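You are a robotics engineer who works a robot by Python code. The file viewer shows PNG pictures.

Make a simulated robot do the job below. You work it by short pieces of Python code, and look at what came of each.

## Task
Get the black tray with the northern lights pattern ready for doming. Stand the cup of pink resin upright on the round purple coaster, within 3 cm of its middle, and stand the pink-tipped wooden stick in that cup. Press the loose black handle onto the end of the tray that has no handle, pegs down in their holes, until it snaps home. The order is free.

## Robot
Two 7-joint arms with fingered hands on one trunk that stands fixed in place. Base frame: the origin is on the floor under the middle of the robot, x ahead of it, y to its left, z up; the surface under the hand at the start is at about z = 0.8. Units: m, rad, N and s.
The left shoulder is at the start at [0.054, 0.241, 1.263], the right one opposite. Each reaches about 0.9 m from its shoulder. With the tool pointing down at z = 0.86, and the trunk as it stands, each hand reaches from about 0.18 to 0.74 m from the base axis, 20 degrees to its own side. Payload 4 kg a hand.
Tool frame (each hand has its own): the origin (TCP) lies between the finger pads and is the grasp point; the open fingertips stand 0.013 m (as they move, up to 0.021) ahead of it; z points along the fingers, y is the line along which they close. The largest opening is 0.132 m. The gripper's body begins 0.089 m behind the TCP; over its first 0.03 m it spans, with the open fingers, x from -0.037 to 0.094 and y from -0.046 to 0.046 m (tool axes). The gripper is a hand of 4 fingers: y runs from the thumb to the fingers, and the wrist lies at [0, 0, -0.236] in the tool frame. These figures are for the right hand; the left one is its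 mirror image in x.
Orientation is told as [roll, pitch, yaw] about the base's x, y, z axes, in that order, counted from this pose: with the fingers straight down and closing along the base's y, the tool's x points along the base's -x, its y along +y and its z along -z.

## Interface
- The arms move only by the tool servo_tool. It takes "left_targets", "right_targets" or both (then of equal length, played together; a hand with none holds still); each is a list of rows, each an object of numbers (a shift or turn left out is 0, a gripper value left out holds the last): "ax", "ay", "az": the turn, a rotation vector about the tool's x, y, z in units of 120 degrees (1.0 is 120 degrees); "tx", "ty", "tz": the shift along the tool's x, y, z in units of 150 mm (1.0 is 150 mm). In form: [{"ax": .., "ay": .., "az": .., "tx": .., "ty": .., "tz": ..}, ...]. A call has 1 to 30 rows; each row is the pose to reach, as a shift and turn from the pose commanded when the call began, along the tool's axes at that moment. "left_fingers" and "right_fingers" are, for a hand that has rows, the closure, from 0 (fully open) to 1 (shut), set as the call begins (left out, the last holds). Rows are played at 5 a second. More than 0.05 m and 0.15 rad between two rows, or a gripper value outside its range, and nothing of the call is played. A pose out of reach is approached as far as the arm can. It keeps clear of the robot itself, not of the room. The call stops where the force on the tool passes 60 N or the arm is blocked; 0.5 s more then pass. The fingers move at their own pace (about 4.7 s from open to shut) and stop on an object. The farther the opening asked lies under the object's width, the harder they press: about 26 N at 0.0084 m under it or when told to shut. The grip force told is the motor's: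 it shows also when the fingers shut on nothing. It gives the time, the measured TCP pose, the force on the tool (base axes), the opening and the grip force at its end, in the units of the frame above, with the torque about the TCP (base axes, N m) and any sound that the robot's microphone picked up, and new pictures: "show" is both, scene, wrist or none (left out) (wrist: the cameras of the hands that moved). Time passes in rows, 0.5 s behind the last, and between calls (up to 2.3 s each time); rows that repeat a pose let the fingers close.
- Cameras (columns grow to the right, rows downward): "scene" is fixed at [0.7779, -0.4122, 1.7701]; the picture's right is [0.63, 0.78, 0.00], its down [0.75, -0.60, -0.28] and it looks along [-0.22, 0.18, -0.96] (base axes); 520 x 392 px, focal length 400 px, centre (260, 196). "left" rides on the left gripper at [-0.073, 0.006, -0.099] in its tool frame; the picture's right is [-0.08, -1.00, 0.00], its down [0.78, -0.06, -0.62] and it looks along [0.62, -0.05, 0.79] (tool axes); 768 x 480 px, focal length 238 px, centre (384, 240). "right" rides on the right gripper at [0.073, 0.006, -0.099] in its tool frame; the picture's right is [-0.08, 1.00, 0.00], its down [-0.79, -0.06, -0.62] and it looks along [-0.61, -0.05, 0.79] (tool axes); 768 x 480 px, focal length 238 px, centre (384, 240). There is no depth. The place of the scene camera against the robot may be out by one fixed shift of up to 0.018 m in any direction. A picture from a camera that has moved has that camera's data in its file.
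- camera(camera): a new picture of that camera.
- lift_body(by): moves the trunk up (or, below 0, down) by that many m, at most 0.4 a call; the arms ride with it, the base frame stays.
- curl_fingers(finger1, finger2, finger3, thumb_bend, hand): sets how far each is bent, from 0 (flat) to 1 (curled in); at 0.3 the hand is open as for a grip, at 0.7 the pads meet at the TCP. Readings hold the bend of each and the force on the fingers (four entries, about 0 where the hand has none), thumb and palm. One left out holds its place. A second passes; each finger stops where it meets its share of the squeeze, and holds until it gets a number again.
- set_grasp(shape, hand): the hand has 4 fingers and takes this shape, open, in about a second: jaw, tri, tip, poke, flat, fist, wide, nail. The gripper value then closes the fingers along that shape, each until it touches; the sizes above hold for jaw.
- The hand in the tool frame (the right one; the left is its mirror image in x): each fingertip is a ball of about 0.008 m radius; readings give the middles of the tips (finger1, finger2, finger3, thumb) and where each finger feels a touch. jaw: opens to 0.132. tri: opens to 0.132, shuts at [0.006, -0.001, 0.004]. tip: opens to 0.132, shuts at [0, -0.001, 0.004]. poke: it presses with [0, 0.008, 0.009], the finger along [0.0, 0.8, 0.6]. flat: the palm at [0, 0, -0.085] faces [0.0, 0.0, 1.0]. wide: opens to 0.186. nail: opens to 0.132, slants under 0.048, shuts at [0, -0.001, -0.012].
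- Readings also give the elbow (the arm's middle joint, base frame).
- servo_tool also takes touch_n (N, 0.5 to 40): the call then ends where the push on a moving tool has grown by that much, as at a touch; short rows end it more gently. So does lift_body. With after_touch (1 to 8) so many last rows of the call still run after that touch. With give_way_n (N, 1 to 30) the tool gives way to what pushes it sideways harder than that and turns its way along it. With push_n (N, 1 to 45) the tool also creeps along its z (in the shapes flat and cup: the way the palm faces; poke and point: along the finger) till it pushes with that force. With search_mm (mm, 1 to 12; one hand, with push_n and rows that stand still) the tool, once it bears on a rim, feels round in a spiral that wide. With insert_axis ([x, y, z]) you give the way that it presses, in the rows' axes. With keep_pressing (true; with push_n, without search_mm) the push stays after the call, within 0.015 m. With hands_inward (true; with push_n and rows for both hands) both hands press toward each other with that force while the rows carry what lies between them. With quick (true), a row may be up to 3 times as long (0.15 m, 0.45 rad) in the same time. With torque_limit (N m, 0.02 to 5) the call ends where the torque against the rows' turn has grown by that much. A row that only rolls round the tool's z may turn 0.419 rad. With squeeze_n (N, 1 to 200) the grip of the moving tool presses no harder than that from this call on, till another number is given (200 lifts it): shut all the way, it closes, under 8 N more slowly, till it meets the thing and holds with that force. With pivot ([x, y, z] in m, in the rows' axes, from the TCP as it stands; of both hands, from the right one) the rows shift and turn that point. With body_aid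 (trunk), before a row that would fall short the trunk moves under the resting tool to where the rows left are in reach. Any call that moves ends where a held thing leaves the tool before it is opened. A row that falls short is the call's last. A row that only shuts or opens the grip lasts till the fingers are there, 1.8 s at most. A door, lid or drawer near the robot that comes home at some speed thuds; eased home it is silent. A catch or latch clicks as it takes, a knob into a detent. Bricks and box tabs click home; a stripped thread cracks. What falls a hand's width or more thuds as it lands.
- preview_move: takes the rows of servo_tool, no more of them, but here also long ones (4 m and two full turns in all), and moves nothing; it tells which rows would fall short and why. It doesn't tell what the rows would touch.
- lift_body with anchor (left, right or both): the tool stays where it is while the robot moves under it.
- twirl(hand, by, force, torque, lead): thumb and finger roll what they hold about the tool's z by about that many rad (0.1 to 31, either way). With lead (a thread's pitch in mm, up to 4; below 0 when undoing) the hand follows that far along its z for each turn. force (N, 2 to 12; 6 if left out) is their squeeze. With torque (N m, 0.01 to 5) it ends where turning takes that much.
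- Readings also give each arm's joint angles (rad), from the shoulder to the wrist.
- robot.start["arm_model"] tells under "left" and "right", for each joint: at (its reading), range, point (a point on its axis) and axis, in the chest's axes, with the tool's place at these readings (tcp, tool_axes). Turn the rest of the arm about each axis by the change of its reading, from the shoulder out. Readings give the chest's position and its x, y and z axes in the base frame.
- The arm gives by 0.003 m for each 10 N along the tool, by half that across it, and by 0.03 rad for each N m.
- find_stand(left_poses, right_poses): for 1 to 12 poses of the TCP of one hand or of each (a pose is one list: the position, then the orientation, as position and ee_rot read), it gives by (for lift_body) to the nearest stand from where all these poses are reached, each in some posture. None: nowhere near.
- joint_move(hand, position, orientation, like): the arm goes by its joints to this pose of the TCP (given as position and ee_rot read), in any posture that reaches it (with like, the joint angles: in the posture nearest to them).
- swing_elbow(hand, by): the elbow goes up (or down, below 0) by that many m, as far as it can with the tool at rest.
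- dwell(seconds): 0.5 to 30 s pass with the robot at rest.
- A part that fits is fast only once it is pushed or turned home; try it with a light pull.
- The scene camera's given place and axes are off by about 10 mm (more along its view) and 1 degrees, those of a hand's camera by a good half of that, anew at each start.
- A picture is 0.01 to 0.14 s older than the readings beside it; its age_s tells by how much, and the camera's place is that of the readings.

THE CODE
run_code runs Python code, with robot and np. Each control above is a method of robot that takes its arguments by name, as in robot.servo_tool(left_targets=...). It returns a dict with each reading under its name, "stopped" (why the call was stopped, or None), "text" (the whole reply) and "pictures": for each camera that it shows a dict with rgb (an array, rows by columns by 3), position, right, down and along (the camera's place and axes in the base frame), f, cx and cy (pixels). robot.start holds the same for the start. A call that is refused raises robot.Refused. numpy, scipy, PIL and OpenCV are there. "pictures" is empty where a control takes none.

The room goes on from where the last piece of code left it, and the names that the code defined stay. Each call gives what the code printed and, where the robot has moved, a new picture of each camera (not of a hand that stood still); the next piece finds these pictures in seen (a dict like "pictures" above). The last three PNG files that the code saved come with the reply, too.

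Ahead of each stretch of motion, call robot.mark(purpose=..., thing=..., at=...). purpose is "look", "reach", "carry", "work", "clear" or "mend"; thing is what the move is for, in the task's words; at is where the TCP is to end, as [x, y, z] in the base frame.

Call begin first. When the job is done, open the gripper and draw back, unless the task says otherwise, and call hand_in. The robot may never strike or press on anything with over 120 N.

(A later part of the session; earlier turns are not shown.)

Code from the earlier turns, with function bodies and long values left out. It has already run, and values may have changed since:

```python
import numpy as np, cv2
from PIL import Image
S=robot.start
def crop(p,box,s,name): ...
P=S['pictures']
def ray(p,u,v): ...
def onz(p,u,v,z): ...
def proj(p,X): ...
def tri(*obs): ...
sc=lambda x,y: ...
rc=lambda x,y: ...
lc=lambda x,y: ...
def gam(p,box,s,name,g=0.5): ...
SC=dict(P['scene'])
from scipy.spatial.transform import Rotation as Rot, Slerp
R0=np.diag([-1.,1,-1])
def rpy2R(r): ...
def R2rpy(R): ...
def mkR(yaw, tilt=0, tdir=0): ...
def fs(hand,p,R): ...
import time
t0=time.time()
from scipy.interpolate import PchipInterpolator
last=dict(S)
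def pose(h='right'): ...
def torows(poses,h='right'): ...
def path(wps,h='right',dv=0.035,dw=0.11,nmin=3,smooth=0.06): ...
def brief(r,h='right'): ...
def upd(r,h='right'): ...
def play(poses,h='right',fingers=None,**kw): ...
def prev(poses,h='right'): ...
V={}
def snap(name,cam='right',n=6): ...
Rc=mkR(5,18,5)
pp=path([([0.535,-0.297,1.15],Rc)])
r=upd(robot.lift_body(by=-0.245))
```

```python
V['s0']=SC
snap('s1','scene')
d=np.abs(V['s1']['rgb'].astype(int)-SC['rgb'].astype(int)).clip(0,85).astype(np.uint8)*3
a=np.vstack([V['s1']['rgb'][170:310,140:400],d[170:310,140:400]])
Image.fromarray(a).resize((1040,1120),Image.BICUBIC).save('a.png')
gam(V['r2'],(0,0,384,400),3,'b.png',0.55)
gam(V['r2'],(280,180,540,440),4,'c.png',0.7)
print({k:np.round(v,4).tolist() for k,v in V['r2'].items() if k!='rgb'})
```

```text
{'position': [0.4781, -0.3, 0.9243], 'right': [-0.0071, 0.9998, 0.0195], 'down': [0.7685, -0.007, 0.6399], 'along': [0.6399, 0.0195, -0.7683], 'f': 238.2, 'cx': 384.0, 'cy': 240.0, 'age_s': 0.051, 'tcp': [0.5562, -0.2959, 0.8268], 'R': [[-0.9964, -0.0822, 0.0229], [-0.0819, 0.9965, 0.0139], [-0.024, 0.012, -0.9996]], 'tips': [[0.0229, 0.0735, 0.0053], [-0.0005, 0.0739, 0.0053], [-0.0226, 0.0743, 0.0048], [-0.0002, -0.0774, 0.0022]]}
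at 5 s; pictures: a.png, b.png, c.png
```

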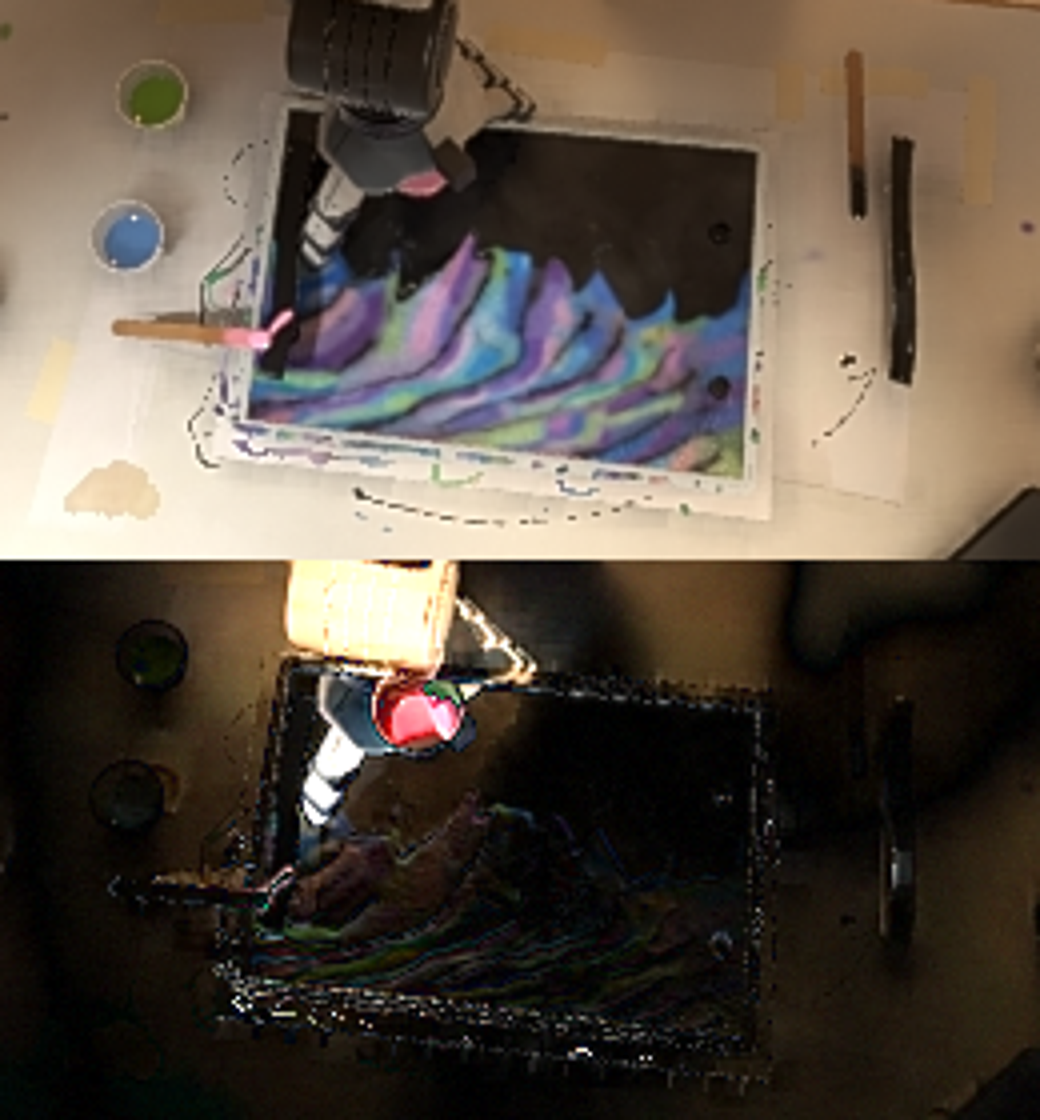

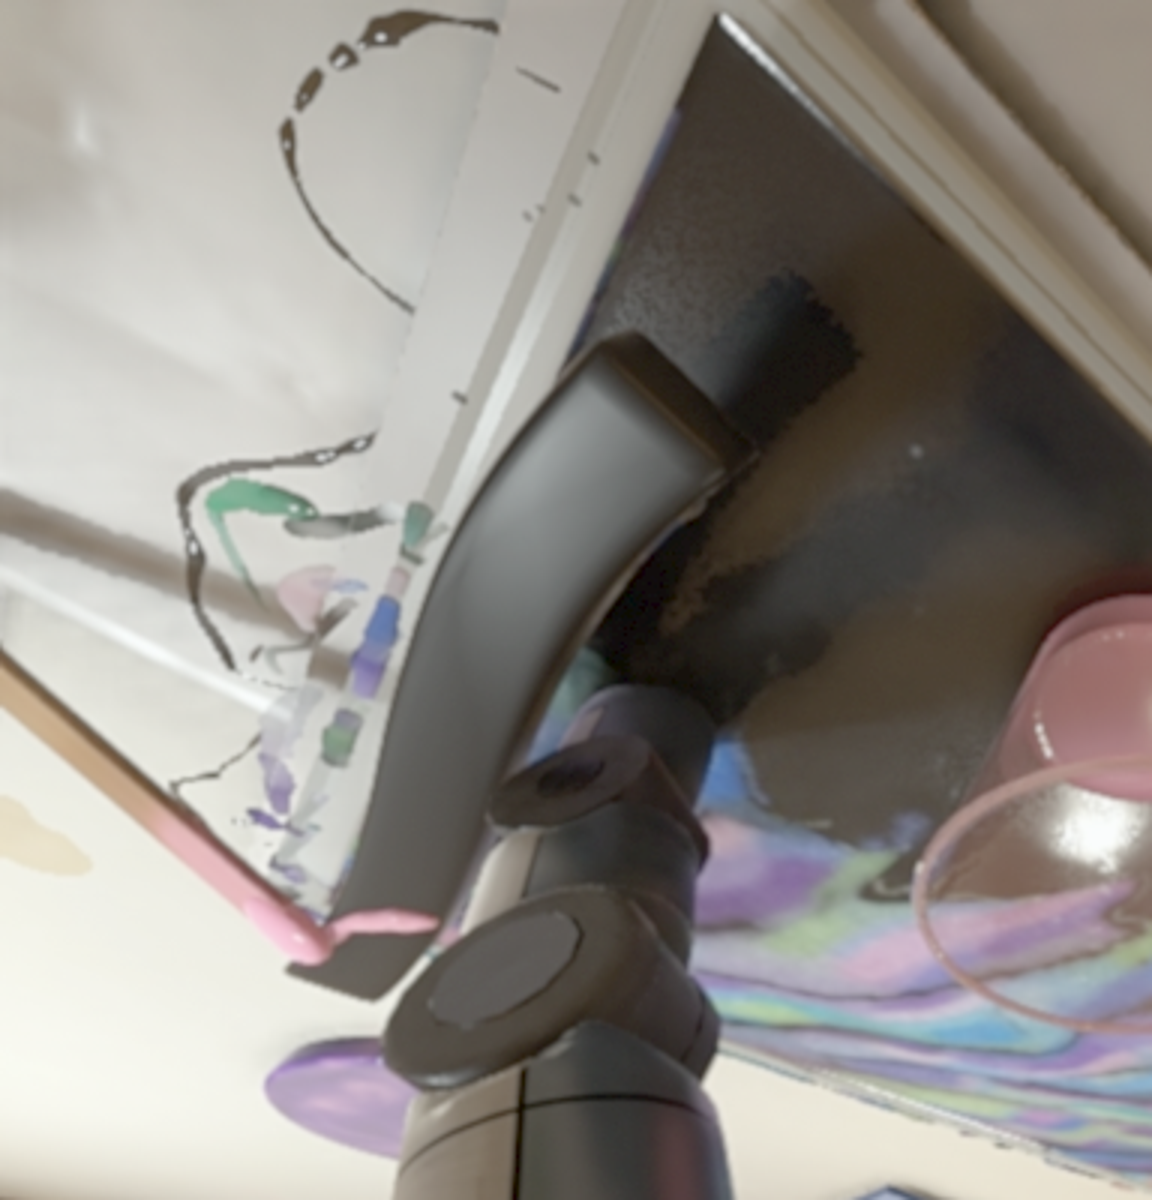

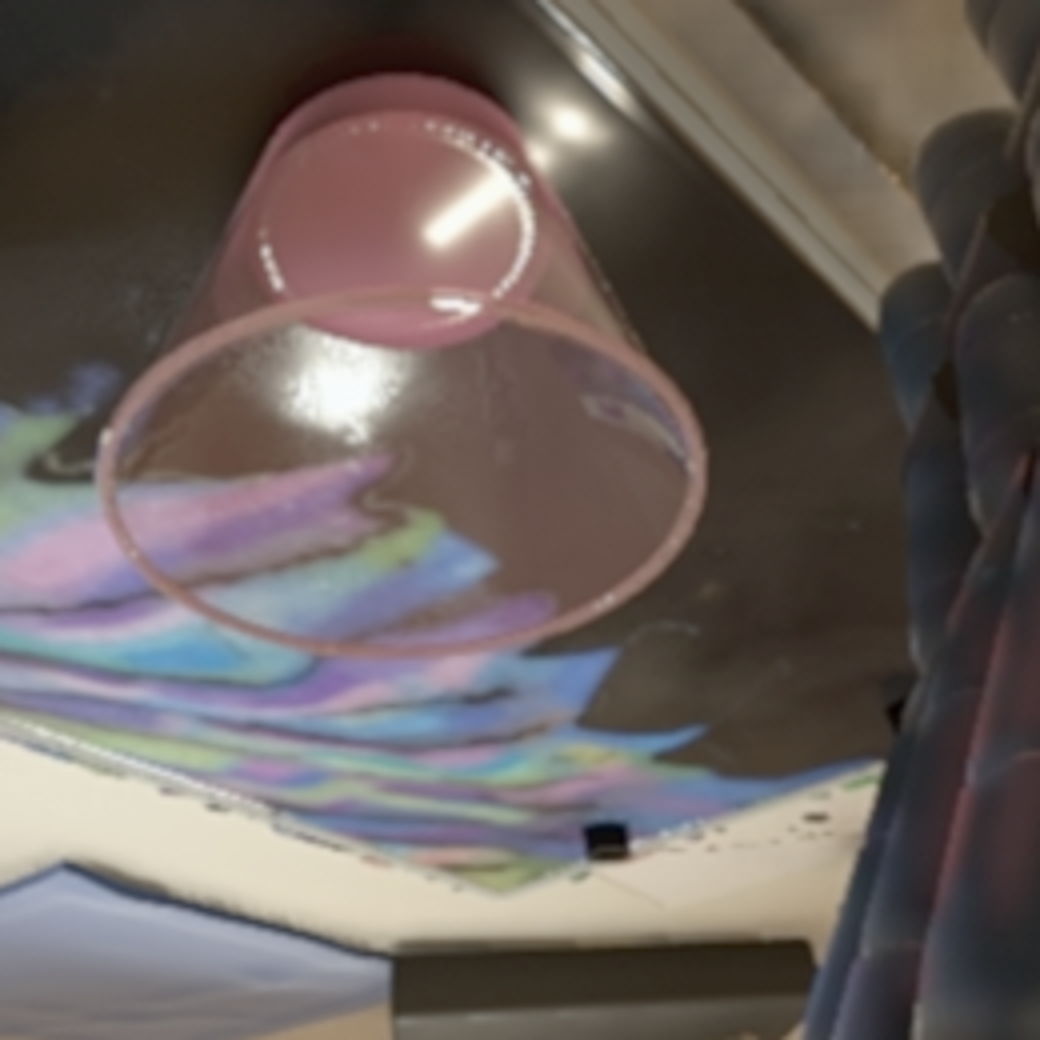

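```python
from scipy.optimize import least_squares
def C(name,x0,y0,s): return lambda x,y:(V[name],x0+x/s,y0+y/s)
r2c=C('r2',280,180,4); r1c=C('r1',200,20,4); r0c=C('r0',310,150,5); r2b=C('r2',0,0,3)
rim=[r2c(*q) for q in [(102,470),(400,289),(700,475),(400,653),(135,555),(610,603),(200,337),(600,338)]]+[r1c(*q) for q in [(619,145),(797,148),(710,251)]]+[r0c(*q) for q in [(655,525),(812,505),(730,574)]]
def fitc(obs,x0,zfix=None):
    def f(x): return [np.linalg.norm(onz(*o,x[2] if zfix is None else zfix)[:2]-x[:2])-x[3] for o in obs]
    s=least_squares(f,x0); return np.round(s.x,4),np.round(s.fun,4)
print('rim',fitc(rim,[.556,-.295,.864,.027]))
print('base',fitc([r2c(*q) for q in [(400,72),(300,105),(500,105),(272,140),(525,140)]],[.556,-.295,.814,.02],0.814))
co=[r1c(*q) for q in [(113,520),(180,476),(321,590),(260,635),(150,592),(280,515)]]+[r0c(*q) for q in [(78,750),(165,698),(265,765),(180,817)]]+[r2b(265,1085),r2b(380,1152)]
print('coaster',fitc(co,[.75,-.54,.807,.05]))
print('c0',tri(r0c(610,258),r2b(720,14)))
print('c2',tri(r0c(712,842),r1c(763,690),r2c(500,888)))
print('hole1',tri(r0c(776,786),r1c(815,622),r2c(606,842)))
print('tip',tri(r0c(352,577),r1c(300,250),r2b(322,960)))
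print('h end1',tri(r0c(330,590),r1c(291,292),r2b(330,985)))
Rg=mkR(5,15,5)
Rp=mkR(-23,15,-23)
pp=path([([0.555,-0.296,0.848],Rg),([0.57,-0.305,0.92],Rg),([0.745,-0.53,0.91],Rp),([0.752,-0.538,0.84],Rp)])
prev(pp)
```

```text
rim (array([ 0.5513, -0.2993,  0.8739,  0.0268]), array([-0.0001, -0.0001, -0.0008, -0.0001, -0.0002, -0.    ,  0.0001,
       -0.0008,  0.0006,  0.0002, -0.0001,  0.    ,  0.0014, -0.0002]))
base (array([ 0.5608, -0.2997,  0.8067,  0.0197]), array([-0.0001,  0.    ,  0.0002,  0.    , -0.0001]))
coaster (array([ 0.7418, -0.5428,  0.8184,  0.0468]), array([ 0.0012,  0.0003, -0.001 , -0.0003,  0.0013, -0.0001, -0.0013,
        0.0009,  0.0006,  0.0001, -0.002 ,  0.0003]))
c0 (array([ 0.4695, -0.3391,  0.8267]), [0.001, 0.001])
c2 (array([ 0.8216, -0.2696,  0.8264]), [0.0014, 0.0014, 0.0001])
hole1 (array([ 0.7686, -0.2447,  0.8313]), [0.0012, 0.0014, 0.0001])
tip (array([ 0.5868, -0.4386,  0.855 ]), [0.0008, 0.0016, 0.0009])
h end1 (array([ 0.6001, -0.4486,  0.851 ]), [0.0023, 0.0016, 0.0008])
17 rows: right hand would fall short: row 4, 5, 6, 7, 8 (row 4: the arm would meet the robot's body; short by 0.026 m and 0.035 rad; another posture of the arm reaches the last pose; with body_aid the robot looks for a place from which the rows are in reach)
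right fingertips at the last pose, as now bent (base frame): [[0.762, -0.463, 0.827], [0.783, -0.471, 0.833], [0.803, -0.48, 0.839], [0.724, -0.61, 0.833]]
at 5 s; pictures: scene
```

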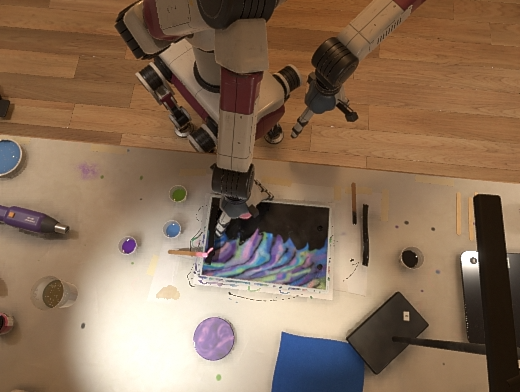

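```python
gam(V['r1'],(160,210,270,320),9,'a.png',0.5)
gam(V['r0'],(485,145,615,285),8,'b.png',0.5)
gam(V['s0'],(60,80,180,170),9,'c.png',0.6)
```

```text
at 5 s; pictures: a.png, b.png, c.png
```

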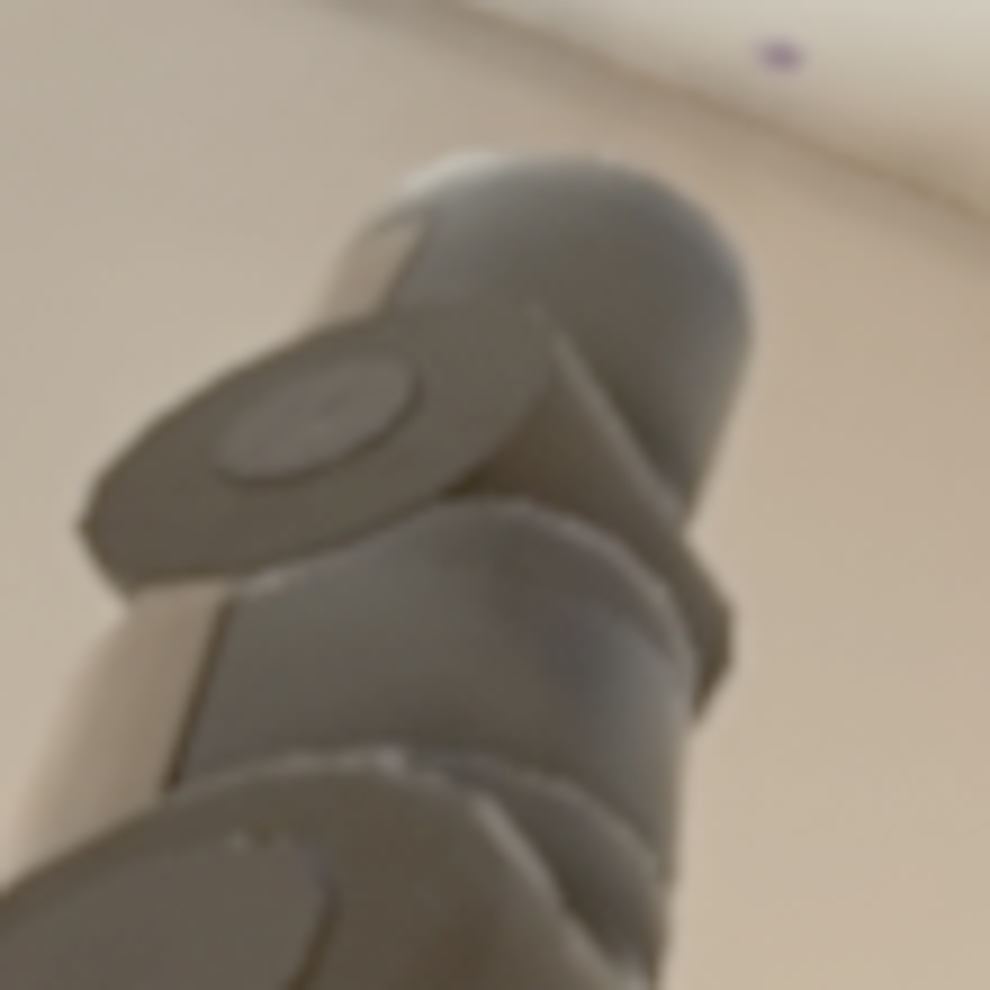

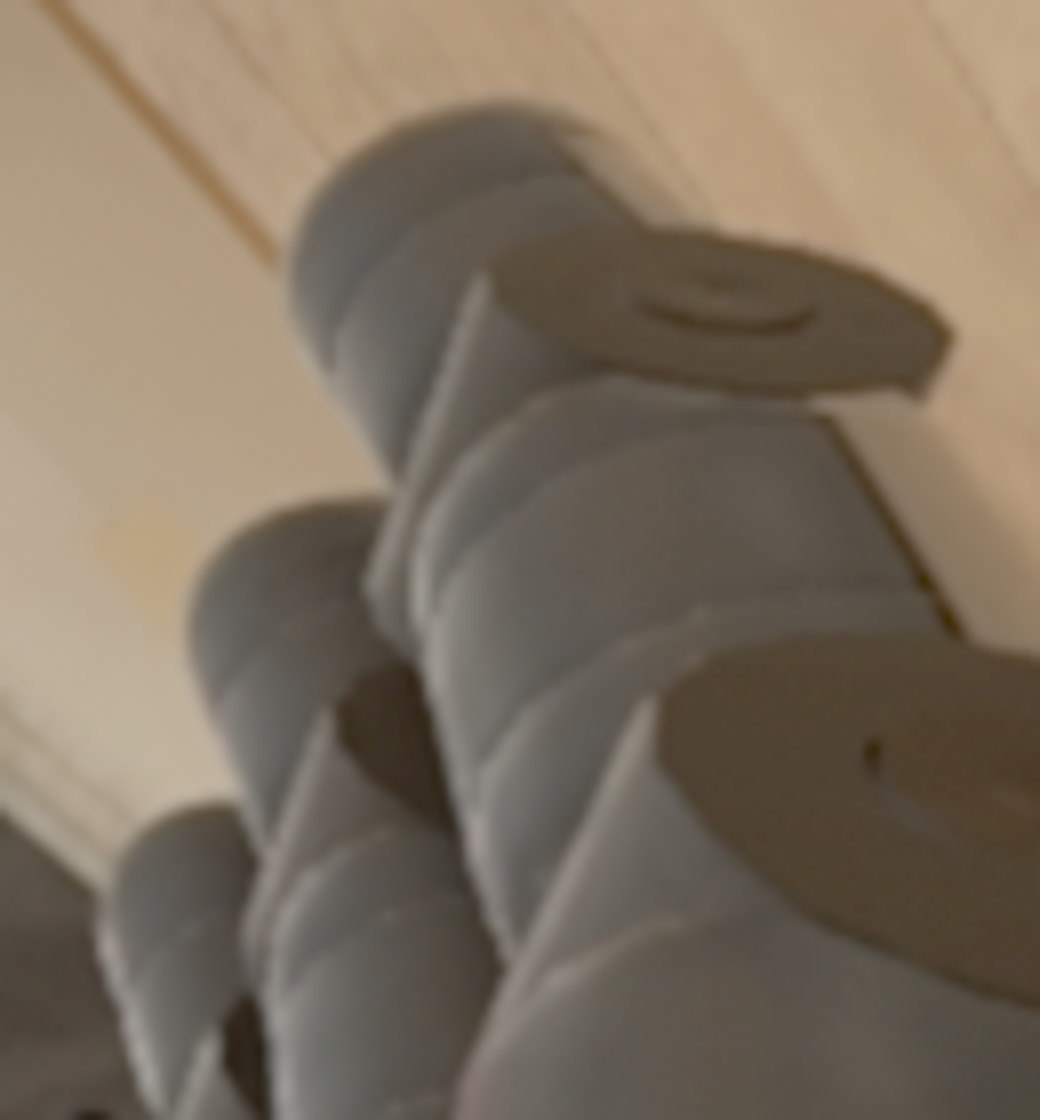

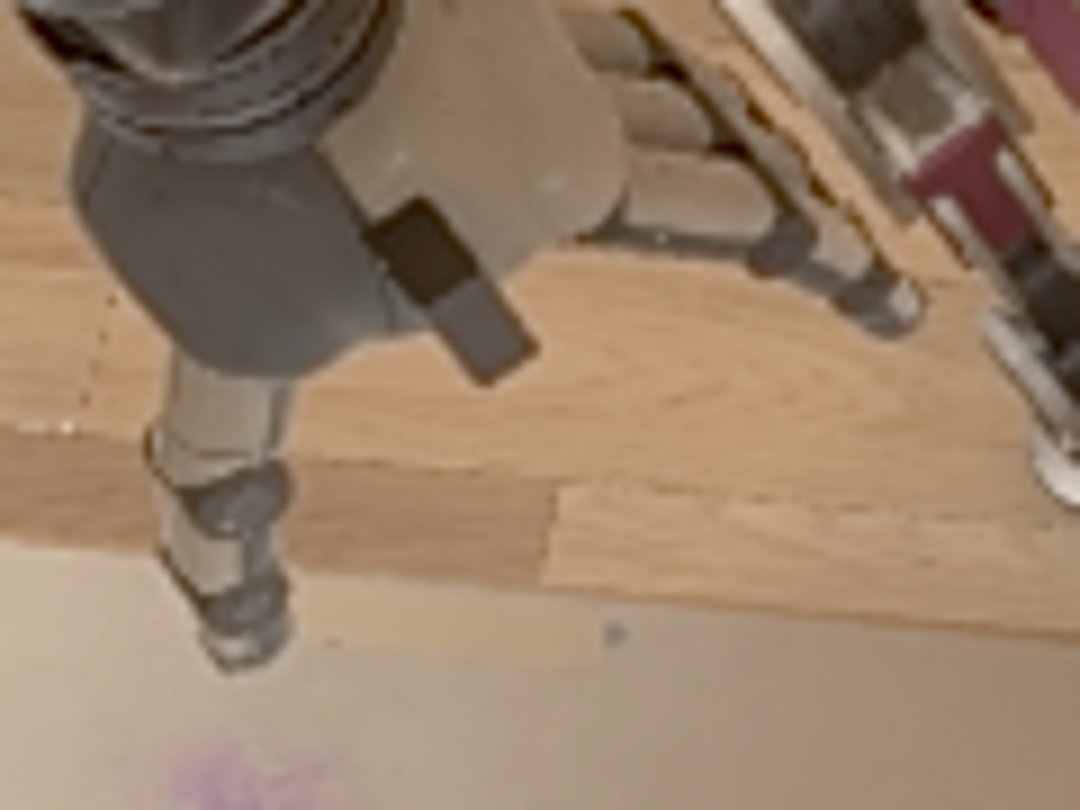

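```python
for i in range(3):
    q=robot.camera(camera='right')['pictures']['right'];print(q['position'],q['along'])
Mr=R0.T@np.array([P['right'][k] for k in ('right','down','along')]).T; mr=np.array([0.073,0.0055,-0.099])
s0a=C('s0',140,160,4); l0c=C('l0',548,0,4); s0h=C('s0',300,170,9); s0b=C('s0',160,180,9)
for k,v in V.items(): v['cam']=k[0]
F={'c0':[s0b(474,157),r0c(610,258),l0c(232,618),r2b(720,14)],
'c1':[s0b(377,846),r0c(268,570),r1c(245,273)],
'c2':[s0h(231,1072),r0c(712,842),r1c(763,692),r2c(500,890)],
'c3':[s0h(267,345),r1c(1090,447)],
'hole0':[s0h(181,525),r0c(932,684),r1c(962,499)],
'hole1':[s0h(177,870),r0c(776,786),r1c(815,622),r2c(606,842)],
'sl':[s0b(74,648),r0c(151,364),l0c(716,541)],
'st':[s0b(432,677),r0c(354,579),r1c(301,251),r2b(324,961)],
'he1':[s0b(432,748),r0c(330,590),r1c(291,292),r2b(330,985)],
'he0':[s0b(507,222),r0c(595,362),l0c(355,552),r2b(685,397)],
'gdot':[s0a(315,868),r0c(121,839),r1c(205,665)],
'cloth':[s0a(568,687),r0c(444,843),r1c(520,685),r2c(66,862)],
'kdot':[s0h(467,811),r0c(898,794),r1c(936,653),r2c(817,817)],
'd1':[s0a(1027,267),r1c(1182,663)],'d2':[s0a(1066,250),r1c(1220,671)],'d3':[s0a(1172,276),r1c(1246,734)],
'bs0':[s0h(481,113),r1c(1309,403)],'bs1':[s0h(492,492),r1c(1086,560)],
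'drip':[s0a(360,533),r0c(342,664),r1c(374,446)],
'mat':[r0c(589,183),l0c(187,666)],
'grim':[s0b(162,122),r0c(413,138),l0c(338,792)],'brim':[s0b(108,441),r0c(236,332),l0c(643,645)],
}
th=C('r0',160,210,9); fi=C('r0',485,145,8)
tips=np.array([[0.023,0.0738,0.0052],[0,0.0738,0.0052],[-0.023,0.0738,0.0052],[0,-0.0755,0.004]])
SIL=[(tips[3],th(*q)[1:]) for q in [(480,149),(600,158),(690,205),(740,270),(752,335)]]+[(tips[0],fi(*q)[1:]) for q in [(288,275),(315,195),(400,125),(500,99)]]+[(tips[1],fi(*q)[1:]) for q in [(188,635),(215,555),(280,508),(350,496)]]+[(tips[2],fi(*q)[1:]) for q in [(98,925),(125,848),(200,803)]]
def corr(p,d):
    M=np.array([p[k] for k in ('right','down','along')],float).T
    M2=M@Rot.from_rotvec(d[3:6]).as_matrix()
    q=dict(p); q['position']=np.array(p['position'])+M@d[:3]; q['right'],q['down'],q['along']=M2.T; return q
ZK={'c0':.8140,'c1':.8140,'c2':.8140,'c3':.8140}
def BA(F,SIL,wz=1/0.002):
    keys=list(F); X0=np.concatenate([np.zeros(18),[0.008,0.009]]+[tri(*F[k])[0] for k in keys])
    def res(x):
        D={'r':x[:6],'l':x[6:12],'s':x[12:18]};out=[];cache={}
        for i,k in enumerate(keys):
            X=x[20+3*i:23+3*i]
            for p,u,v in F[k]:
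                if id(p) not in cache: cache[id(p)]=corr(p,D[p['cam']])
                q=cache[id(p)];sg=np.hypot(0.35,0.0007*q['f']/((X-q['position'])@q['along']))
                out+=list((proj(q,X)-[u,v])/sg)
            if k in ZK: out.append((X[2]-ZK[k])*wz)
        M=Mr@Rot.from_rotvec(x[3:6]).as_matrix();o=mr+Mr@x[:3]
        for t,(u,v) in SIL:
            d=M@np.array([(u-384)/238.2,(v-240)/238.2,1]);d/=np.linalg.norm(d)
            out.append((np.linalg.norm(np.cross(t-o,d))-(x[19] if t[1]<0 else x[18]))/0.0006)
        out+=list(x[:18]/np.array([.006,.006,.01,.01,.01,.01]*2+[.015,.015,.02,.018,.018,.018]))+[(x[18]-.008)/.0005,(x[19]-.009)/.001]
        return np.array(out)
    s=least_squares(res,X0,loss='soft_l1',x_scale=0.01)
    x=s.x;print('rms',np.sqrt(np.mean(s.fun**2)),'sil',np.round(s.fun[-20-len(SIL):-20],1))
    print(np.round(x[:18].reshape(3,6),4),x[18:20])
    pts={k:x[20+3*i:23+3*i] for i,k in enumerate(keys)}
    for k in keys: print(k,np.round(pts[k],4))
    return {'r':x[:6],'l':x[6:12],'s':x[12:18]},pts
D,PT=BA(F,SIL)
K=lambda o:(corr(o[0],D[o[0]['cam']]),o[1],o[2])
print('rim',fitc([K(o) for o in rim],[.556,-.295,.864,.027]))
print('base',fitc([K(r2c(*q)) for q in [(400,72),(300,105),(500,105),(272,140),(525,140)]],[.556,-.295,.814,.02],0.814))
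print('coaster',fitc([K(o) for o in co],[.75,-.54,.807,.05]))
```

```text
[ 0.4781 -0.3     0.9243] [ 0.6399  0.0195 -0.7683]
[ 0.4781 -0.3     0.9243] [ 0.6399  0.0195 -0.7683]
[ 0.4781 -0.3     0.9243] [ 0.6399  0.0195 -0.7683]
rms 0.7108130734435785 sil [ 1.2 -0.1 -0.5 -0.3  0.1 -0.2 -0.2 -0.2  0.5 -0.4 -0.3 -0.1  0.1  0.8
 -0.1 -0.3]
[[ 0.0061 -0.0033  0.0104  0.0006 -0.0016  0.0067]
 [ 0.0002  0.      0.0009  0.011  -0.0013 -0.0037]
 [ 0.0049  0.0017 -0.0262  0.01   -0.0126  0.0078]] [0.00761639 0.00927372]
c0 [ 0.4738 -0.3334  0.8144]
c1 [ 0.613  -0.4707  0.8135]
c2 [ 0.8292 -0.2644  0.8156]
c3 [ 0.6854 -0.1214  0.8136]
hole0 [ 0.7094 -0.1751  0.8159]
hole1 [ 0.7792 -0.2387  0.8189]
sl [ 0.5124 -0.504   0.8009]
st [ 0.592  -0.4326  0.8444]
he1 [ 0.6056 -0.4435  0.8405]
he0 [ 0.5033 -0.3398  0.8357]
gdot [ 0.8218 -0.5813  0.7992]
cloth [ 0.8375 -0.4055  0.8022]
kdot [ 0.8174 -0.1644  0.8012]
d1 [ 0.8272 -0.0193  0.8015]
d2 [0.8352 0.0074 0.8002]
d3 [0.8889 0.047  0.8009]
bs0 [ 0.6719 -0.0237  0.8021]
bs1 [ 0.7563 -0.0975  0.8   ]
drip [ 0.6907 -0.4467  0.7997]
mat [ 0.4516 -0.3386  0.802 ]
grim [ 0.4174 -0.3983  0.8347]
brim [ 0.4822 -0.463   0.8362]
rim (array([ 0.5579, -0.293 ,  0.8621,  0.0274]), array([ 0.0004,  0.0001, -0.0007,  0.0002,  0.0002,  0.0002,  0.0005,
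       -0.0008, -0.001 ,  0.001 ,  0.0004,  0.0003,  0.0002, -0.0009]))
base (array([ 0.5573, -0.2935,  0.818 ,  0.0179]), array([-0.0001,  0.    ,  0.0002, -0.    , -0.0001]))
coaster (array([ 0.7473, -0.5383,  0.8067,  0.0471]), array([-0.0004, -0.0008,  0.0003,  0.0006,  0.0004, -0.    , -0.0003,
        0.0015, -0.0006, -0.001 , -0.0004,  0.0006]))
at 5 s; pictures: none, as the robot has not moved
```

```python
AM=S['arm_model']
def FK(q,h='right',chest=None):
    m=AM[h];T=np.eye(4);pts=[]
    for i in range(7):
        a=np.array(m['axis'][i]);p=np.array(m['point'][i]);pts.append(T[:3,:3]@p+T[:3,3])
        Rr=Rot.from_rotvec(a/np.linalg.norm(a)*(q[i]-m['at'][i])).as_matrix();E=np.eye(4);E[:3,:3]=Rr;E[:3,3]=p-Rr@p;T=T@E
    cp,cR=chest or (np.array(last['chest position']),np.array(last['chest axes']).T)
    return cp+cR@(T[:3,:3]@m['tcp']+T[:3,3]),cR@T[:3,:3]@np.array(m['tool_axes']).T,[cp+cR@p for p in pts]
def swivel(pts):
    s,e,w=pts[1],pts[3],pts[5];a=(w-s)/np.linalg.norm(w-s);up=np.array([0,0,1.]);up-=a*(up@a);up/=np.linalg.norm(up);out=np.cross(a,up)
    return np.degrees(np.arctan2((e-s)@out,(e-s)@up))
def IK(p,R,sw,q0,h='right'):
    def f(q):
        a,b,pts=FK(q,h);return np.r_[(a-p)*5,Rot.from_matrix(R.T@b).as_rotvec(),(swivel(pts)-sw)/100]
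    s=least_squares(f,q0);rg=np.array(AM[h]['range']);return np.round(s.x,2),round(float(np.abs(s.fun).max()),4),round(float(min((s.x-rg[:,0]).min(),(rg[:,1]-s.x).min())),2)
q=last['right_joint angles'];a,b,pts=FK(q);print(a,R2rpy(b),swivel(pts),pts[1])
Rg=mkR(5,10,5);Rp=mkR(-40,10,-40);Rs=mkR(-138,15,42);Rr=mkR(-45,63,-45)
key=[('cup',[0.5575,-0.293,0.852],Rg),('cup up',[0.575,-0.31,0.90],Rg),('coaster',[0.748,-0.538,0.845],Rp),('coaster up',[0.735,-0.53,0.91],Rp),('stick up',[0.53,-0.49,0.9],Rs),('stick',[0.543,-0.476,0.822],Rs),('rel',[0.765,-0.555,0.87],Rr),('rel70',[0.757,-0.56,0.87],mkR(-70,63,-70)),('handle',[0.79,-0.105,0.835],mkR(-43)),('holes',[0.745,-0.207,0.85],mkR(-43))]
for n,p,R in key:
    print(n)
    for sw in (-25,0,30,60): print('   ',sw,*IK(p,R,sw,q))
pp=path([([0.5575,-0.293,0.852],Rg),([0.575,-0.31,0.895],Rg),([0.74,-0.53,0.885],Rp),([0.748,-0.538,0.845],Rp)])
prev(pp)
prev([(p,R) for n,p,R in key[:6]]+[key[4][1:]]+[key[6][1:]])
```

```text
[ 0.55712125 -0.29636861  0.82801591] [ 0.01232504 -0.02415566  0.08297762] -27.963011905655613 [ 0.15706612 -0.23931     1.0627598 ]
cup
    -25 [ 2.98 -0.28 -0.38  2.16 -2.1   0.56  0.41] 0.0 -0.01
    0 [ 3.08  0.08 -0.14  2.16 -3.01  0.32  1.2 ] 0.0 -0.14
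    30 [ 3.08  0.52  0.14  2.16 -4.19  0.56  2.24] 0.0 -1.33
    60 [ 2.87  0.94  0.56  2.16 -4.57  1.01  2.46] 0.0 -1.71
cup up
    -25 [ 3.05 -0.26 -0.44  2.07 -2.3   0.68  0.57] 0.0 -0.08
    0 [ 3.16  0.08 -0.18  2.07 -3.04  0.49  1.2 ] 0.0 -0.19
    30 [ 3.17  0.51  0.12  2.07 -3.97  0.67  2.01] 0.0 -1.11
    60 [ 2.99  0.92  0.54  2.07 -4.41  1.08  2.31] 0.0 -1.55
coaster
    -25 [ 2.41  0.24 -0.58  0.89 -2.68  1.    1.61] 0.0 0.19
    0 [ 2.49  0.41 -0.21  0.89 -3.19  0.96  1.84] 0.0 -0.33
    30 [ 2.48  0.62  0.28  0.89 -3.8   1.05  2.1 ] 0.0 -0.94
    60 [ 2.33  0.8   0.85  0.89 -4.34  1.23  2.25] 0.0 -1.47
coaster up
    -25 [ 2.55  0.19 -0.63  0.97 -2.69  1.07  1.6 ] 0.0 0.17
    0 [ 2.64  0.37 -0.26  0.97 -3.19  1.03  1.84] 0.0 -0.33
    30 [ 2.65  0.6   0.2   0.97 -3.78  1.11  2.11] 0.0 -0.92
    60 [ 2.5   0.81  0.77  0.97 -4.3   1.31  2.28] 0.0 -1.44
stick up
    -25 [ 2.91  0.11 -0.88  1.86 -2.25  0.97  2.58] 0.0 0.06
    0 [ 3.14  0.35 -0.65  1.86 -2.75  0.75  2.97] 0.0 -0.18
    30 [ 3.38  0.7  -0.44  1.86 -3.53  0.75  3.61] 0.0 -0.67
    60 [ 3.6   1.08 -0.27  1.86 -4.11  1.03  4.04] 0.0 -1.24
stick
    -25 [ 2.76  0.16 -0.77  1.88 -2.09  0.83  2.47] 0.0 0.21
    0 [ 2.98  0.43 -0.55  1.88 -2.65  0.57  2.88] 0.0 -0.01
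    30 [ 3.19  0.79 -0.34  1.88 -3.64  0.57  3.7 ] 0.0 -0.78
    60 [ 3.38  1.19 -0.17  1.88 -4.27  0.9   4.14] 0.0 -1.41
rel
    -25 [ 2.52 -0.   -0.5   1.64 -2.63 -0.44  1.73] 0.0 0.24
    0 [ 2.63  0.29 -0.2   1.64 -2.45 -0.64  1.2 ] 0.0 0.34
    30 [ 2.64  0.65  0.17  1.64 -2.47 -0.89  0.75] 0.0 0.33
    60 [ 2.41  0.98  0.72  1.64 -2.61 -1.11  0.36] 0.0 0.25
rel70
    -25 [ 2.43 -0.05 -0.45  1.38 -1.33 -0.56  0.74] 0.0 0.35
    0 [ 2.51  0.2  -0.11  1.38 -1.68 -0.85  0.77] 0.0 0.46
    30 [ 2.47  0.52  0.32  1.38 -2.02 -1.18  0.66] 0.0 0.5
    60 [ 2.25  0.78  0.88  1.38 -2.37 -1.46  0.46] 0.0 0.5
handle
    -25 [ 2.29 -0.32 -0.36  0.62 -2.69  1.29  2.39] 0.0 0.08
    0 [ 2.31 -0.2   0.07  0.62 -3.14  1.26  2.53] 0.0 -0.28
    30 [ 2.26 -0.05  0.56  0.62 -3.69  1.31  2.7 ] 0.0 -0.82
    60 [ 2.15  0.05  1.06  0.62 -4.21  1.42  2.81] 0.0 -1.35
holes
    -25 [ 2.54 -0.27 -0.35  1.14 -2.64  1.08  2.11] 0.0 0.13
    0 [ 2.58 -0.04  0.03  1.14 -3.14  1.02  2.38] 0.0 -0.28
    30 [ 2.51  0.21  0.49  1.14 -3.74  1.1   2.69] 0.0 -0.87
    60 [ 2.32  0.41  1.    1.14 -4.24  1.32  2.9 ] 0.0 -1.38
14 rows: right hand would fall short: row 3, 4 (row 3: the arm would meet the robot's body; short by 0.02 m and 0.035 rad; another posture of the arm reaches the last pose; with body_aid the robot looks for a place from which the rows are in reach)
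right fingertips at the last pose, as now bent (base frame): [[0.779, -0.468, 0.834], [0.797, -0.483, 0.838], [0.814, -0.498, 0.842], [0.7, -0.599, 0.838]]
8 rows: right hand would fall short: row 1, 2, 8 (row 1: the arm would meet the robot's body; short by 0.003 m and 0.017 rad; another posture of the arm reaches the last pose; with body_aid the robot looks for a place from which the rows are in reach)
right fingertips at the last pose, as now bent (base frame): [[0.814, -0.5, 0.845], [0.821, -0.507, 0.866], [0.828, -0.515, 0.886], [0.713, -0.613, 0.864]]
at 5 s; pictures: scene
```

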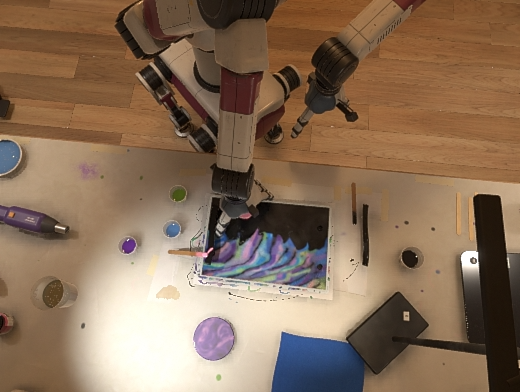

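```python
for t in (6,7,8,9):
    Rg=mkR(5,t,5);Rp=mkR(-35,t,-35)
    pp=path([([0.5575,-0.2925,0.851],Rg),([0.575,-0.30,0.868],Rg),([0.66,-0.385,0.885],mkR(-12,t,-12)),([0.743,-0.53,0.868],Rp),([0.748,-0.538,0.842],Rp)],dv=0.02)
    print(t);prev(pp)
```

```text
6
21 rows: every row is in reach
right fingertips at the last pose, as now bent (base frame): [[0.773, -0.466, 0.833], [0.791, -0.479, 0.835], [0.81, -0.492, 0.837], [0.705, -0.603, 0.835]]
7
21 rows: every row is in reach
right fingertips at the last pose, as now bent (base frame): [[0.773, -0.466, 0.832], [0.791, -0.479, 0.835], [0.81, -0.492, 0.838], [0.705, -0.603, 0.835]]
8
21 rows: right hand would fall short: row 3 (row 3: the arm would meet the robot's body; short by 0.005 m and 0.0 rad; another posture of the arm reaches the last pose; with body_aid the robot looks for a place from which the rows are in reach)
right fingertips at the last pose, as now bent (base frame): [[0.773, -0.466, 0.832], [0.792, -0.479, 0.835], [0.81, -0.492, 0.838], [0.705, -0.603, 0.835]]
9
21 rows: right hand would fall short: row 3 (row 3: the arm would meet the robot's body; short by 0.008 m and 0.017 rad; another posture of the arm reaches the last pose; with body_aid the robot looks for a place from which the rows are in reach)
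right fingertips at the last pose, as now bent (base frame): [[0.773, -0.466, 0.832], [0.792, -0.479, 0.835], [0.81, -0.492, 0.839], [0.705, -0.603, 0.835]]
at 5 s; pictures: scene
```

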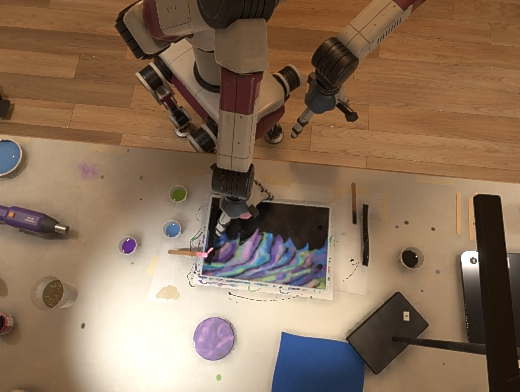

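```python
CMD={}
def pose(h='right'):
    return CMD[h] if h in CMD else (np.array(last[h+'_position'],float),rpy2R(last[h+'_ee_rot']))
def meas(h='right'): return np.array(last[h+'_position'],float),rpy2R(last[h+'_ee_rot'])
def play(poses,h='right',fingers=None,**kw):
    a={h+'_targets':torows(poses,h)}
    if fingers is not None: a[h+'_fingers']=fingers
    r=upd(robot.servo_tool(**a,**kw),h)
    if r['stopped'] or 'push_n' in kw or 'give_way_n' in kw: CMD.pop(h,None)
    else: CMD[h]=(np.array(poses[-1][0],float),poses[-1][1])
    return r
Rg=mkR(5,6,5);Rp=mkR(-35,6,-35)
g=[0.5570,-0.2928,0.857]
pp=path([(g,Rg),([0.575,-0.30,0.874],Rg),([0.66,-0.385,0.89],mkR(-12,6,-12)),([0.743,-0.53,0.872],Rp),([0.748,-0.538,0.846],Rp)],dv=0.02)
t=robot.preview_move(right_targets=torows(pp))['text'];print(t)
if t.startswith('every'):
    robot.mark(purpose='reach',thing='cup of pink resin',at=g)
    p0,Q=pose()
    r=play([(p0+[0,0,0.018],Q),(g,Rg),(g,Rg)],fingers=0.42)
    snap('r3')
    gam(V['r3'],(230,100,560,400),3,'a.png',0.7)
```

```text
right hand would fall short: row 3 (row 3: the arm would meet the robot's body; short by 0.005 m and 0.017 rad; another posture of the arm reaches the last pose; with body_aid the robot looks for a place from which the rows are in reach)
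right fingertips at the last pose, as now bent (base frame): [[0.773, -0.466, 0.837], [0.791, -0.479, 0.839], [0.81, -0.492, 0.841], [0.705, -0.603, 0.839]]
at 5 s; pictures: scene
```

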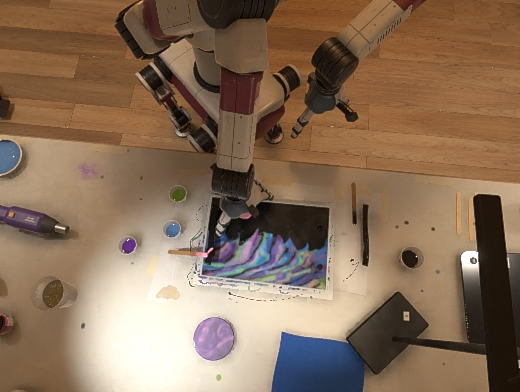

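```python
g=[0.5570,-0.2928,0.853]
pp=path([(g,Rg),([0.575,-0.302,0.869],Rg),([0.66,-0.385,0.887],mkR(-12,6,-12)),([0.743,-0.53,0.872],Rp),([0.748,-0.538,0.843],Rp)],dv=0.02)
t=robot.preview_move(right_targets=torows(pp))['text'];print(t)
if t.startswith('every'):
    robot.mark(purpose='reach',thing='cup of pink resin',at=g)
    p0,Q=pose()
    r=play([(p0+[0,0,0.016],Q),(g,Rg),(g,Rg)],fingers=0.42)
    snap('r3')
    gam(V['r3'],(230,100,560,400),3,'a.png',0.7)
```

```text
every row is in reach
right fingertips at the last pose, as now bent (base frame): [[0.773, -0.466, 0.834], [0.791, -0.479, 0.836], [0.81, -0.492, 0.838], [0.705, -0.603, 0.836]]
stopped: None clock 6.6
  position [0.5557, -0.2949, 0.8527]
  ee_rot [0.012, -0.112, 0.089]
  contact_force [-0.5, 0.0, 0.2]
  moment [-0.01, 0.03, -0.02]
  gripper_width 0.0867
  grip_force 9.8
  bend [0.46, 0.46, 0.46, 0.42]
  finger forces [0.1, 0.0, 0.1, 0.1, 0.0, 0.0]
  fingertips [[0.0222, 0.0478, 0.0061], [0.0, 0.0479, 0.0059], [-0.0221, 0.0474, 0.0049], [0.0005, -0.0533, 0.0039]]
  joint angles [2.962, -0.278, -0.389, 2.101, -2.236, 0.625, 0.539]
  elbow [0.3655, -0.1585, 1.3181]
  + right joints allow a turn about the tool's z of [0.0, -3.491]
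  + stops so far 1, the hardest at 75 N
at 7 s; pictures: scene, right, a.png
```

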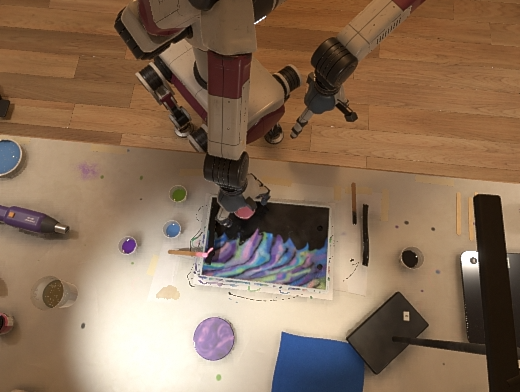

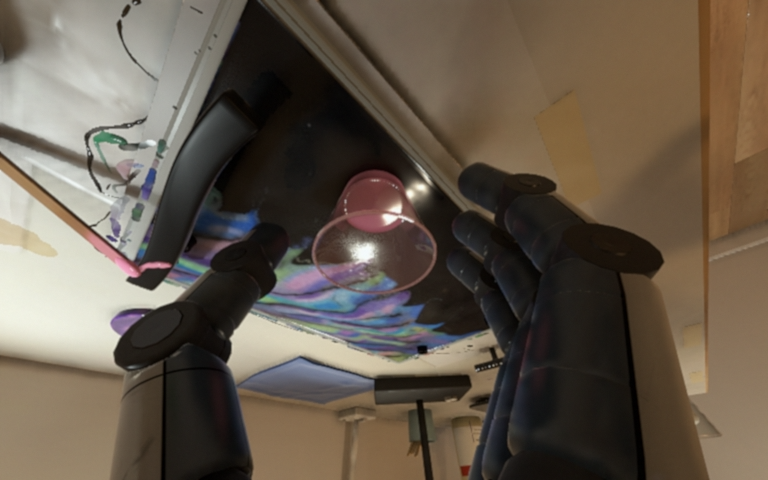

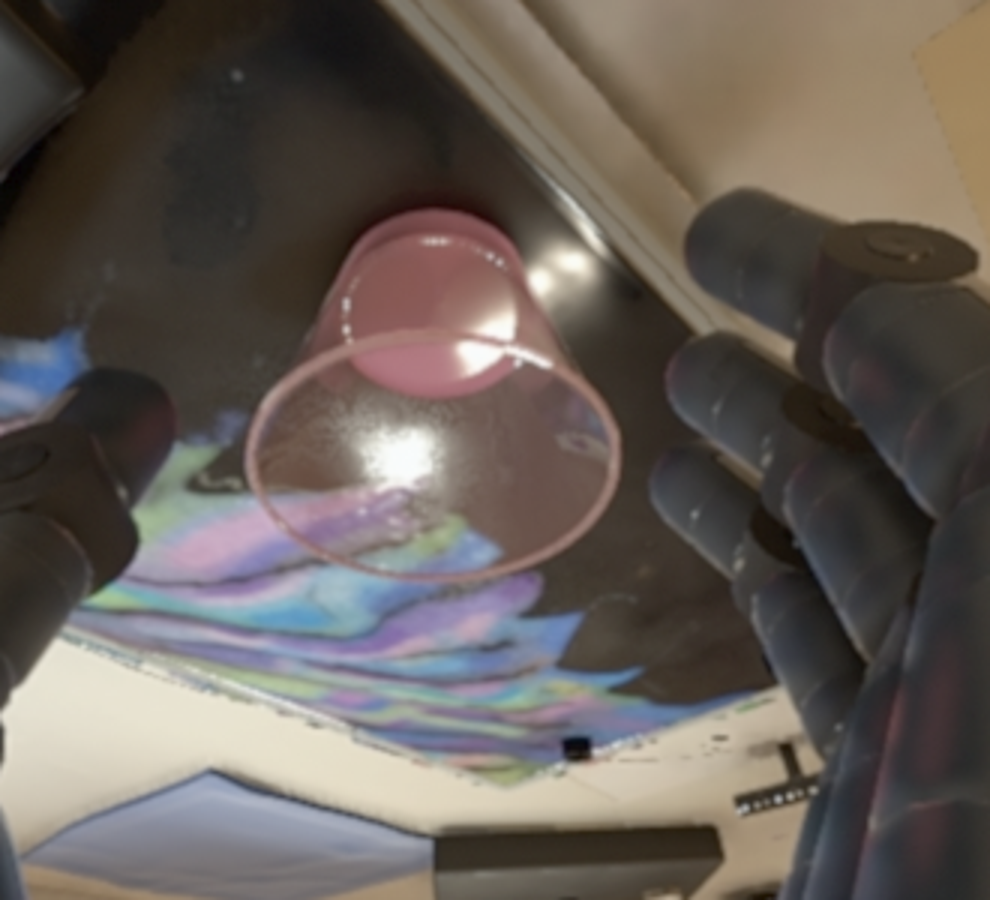

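```python
def snap(name,cam='right',n=6):
    ps=[robot.camera(camera=cam)['pictures'][cam] for i in range(n)]
    p=dict(ps[-1]); p['rgb']=np.mean([q['rgb'].astype(float) for q in ps],0).round().astype(np.uint8); p['cam']=cam[0]
    V[name]=p; return p
def toolof(p):
    M=np.array([p[k] for k in ('right','down','along')],float).T; R=Rot.from_matrix(M@Mr.T).as_matrix(); return np.array(p['position'])-R@mr,R
print(V['r3']['position']);snap('r3');print(V['r3']['position'])
tp,tR=toolof(V['r3']);print(tp,R2rpy(tR))
r3c=C('r3',230,100,3)
rim3=[r3c(*q) for q in [(251,455),(430,331),(616,447),(440,580),(300,378),(560,369),(310,548),(570,537)]]
x,e=fitc([K(o) for o in rim3],[.556,-.295,.864,.027],0.862);print(x,e)
print('cup axis at tip height, tool frame',tR.T@(np.array([x[0],x[1],0.848])-tp))
gam(V['r3'],(230,100,560,400),3,'a.png',0.7)
```

```text
[ 0.4718 -0.2977  0.9431]
[ 0.4718 -0.2977  0.9431]
[ 0.55559132 -0.29446838  0.85294002] [ 0.01151896 -0.11340126  0.09055866]
[ 0.559  -0.2927  0.864   0.0274] [-0.0001  0.0006 -0.      0.0002 -0.0005 -0.0001  0.0001 -0.0003]
cup axis at tip height, tool frame [-0.0029728   0.0013916   0.00532691]
at 7 s; pictures: a.png
```

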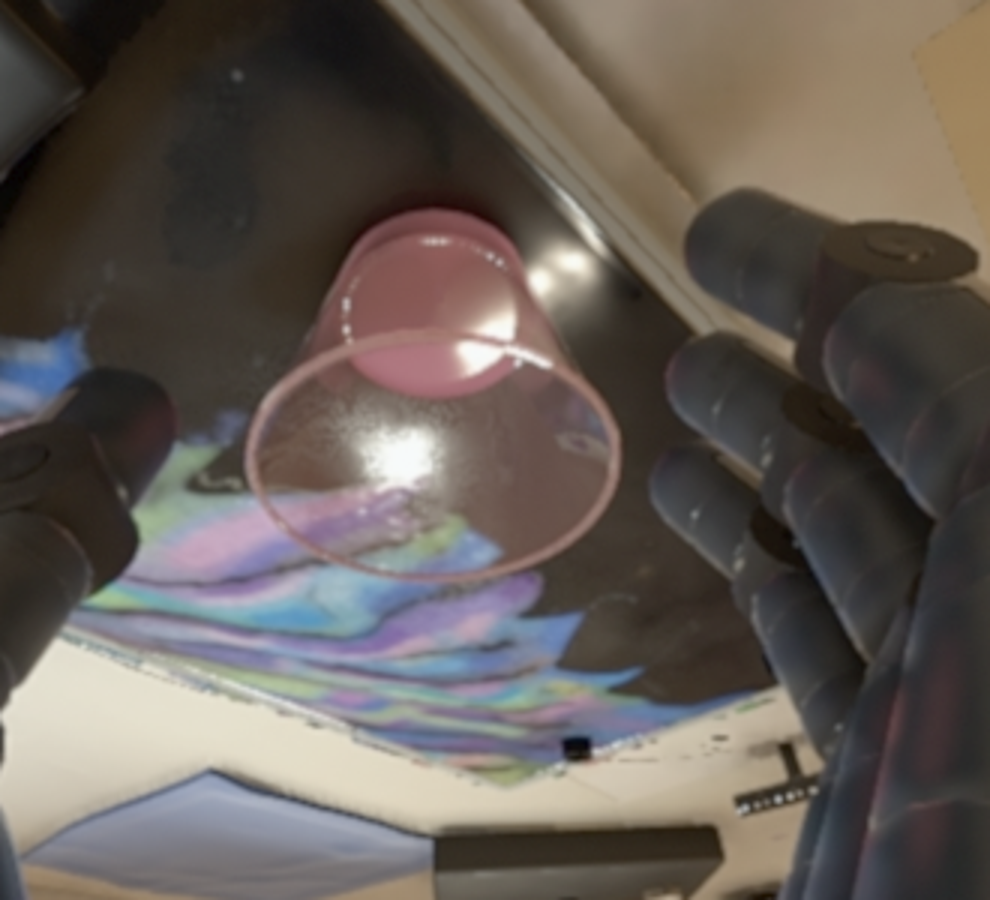

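```python
CMD['right']=(tp,tR)
g=tp+tR@np.array([-0.002,0.003,0]);Rg=tR
robot.mark(purpose='reach',thing='cup of pink resin',at=g.tolist())
r=play([(g,Rg)]*4,fingers=1.0,squeeze_n=5)
snap('r4');gam(V['r4'],(230,100,560,400),3,'a.png',0.7)
```

```text
stopped: None clock 8.1
  position [0.5585, -0.2928, 0.8518]
  ee_rot [0.012, -0.111, 0.089]
  contact_force [-0.1, -0.2, 0.1]
  moment [-0.03, -0.01, -0.01]
  gripper_width 0.0501
  grip_force 0.1
  bend [0.55, 0.56, 0.57, 0.53]
  finger forces [0.0, 0.0, 0.0, 0.1, 0.1, 0.0]
  fingertips [[0.0232, 0.0323, 0.0067], [0.0001, 0.0323, 0.006], [-0.0236, 0.0299, 0.0055], [-0.0002, -0.0381, 0.0041]]
  joint angles [2.958, -0.286, -0.387, 2.094, -2.234, 0.632, 0.55]
  elbow [0.3662, -0.1535, 1.3159]
  + right_mean force [0.02, -0.12, 0.27]
  + right joints allow a turn about the tool's z of [0.0, -3.491]
  + stops so far 1, the hardest at 75 N
at 8 s; pictures: scene, right, a.png
```

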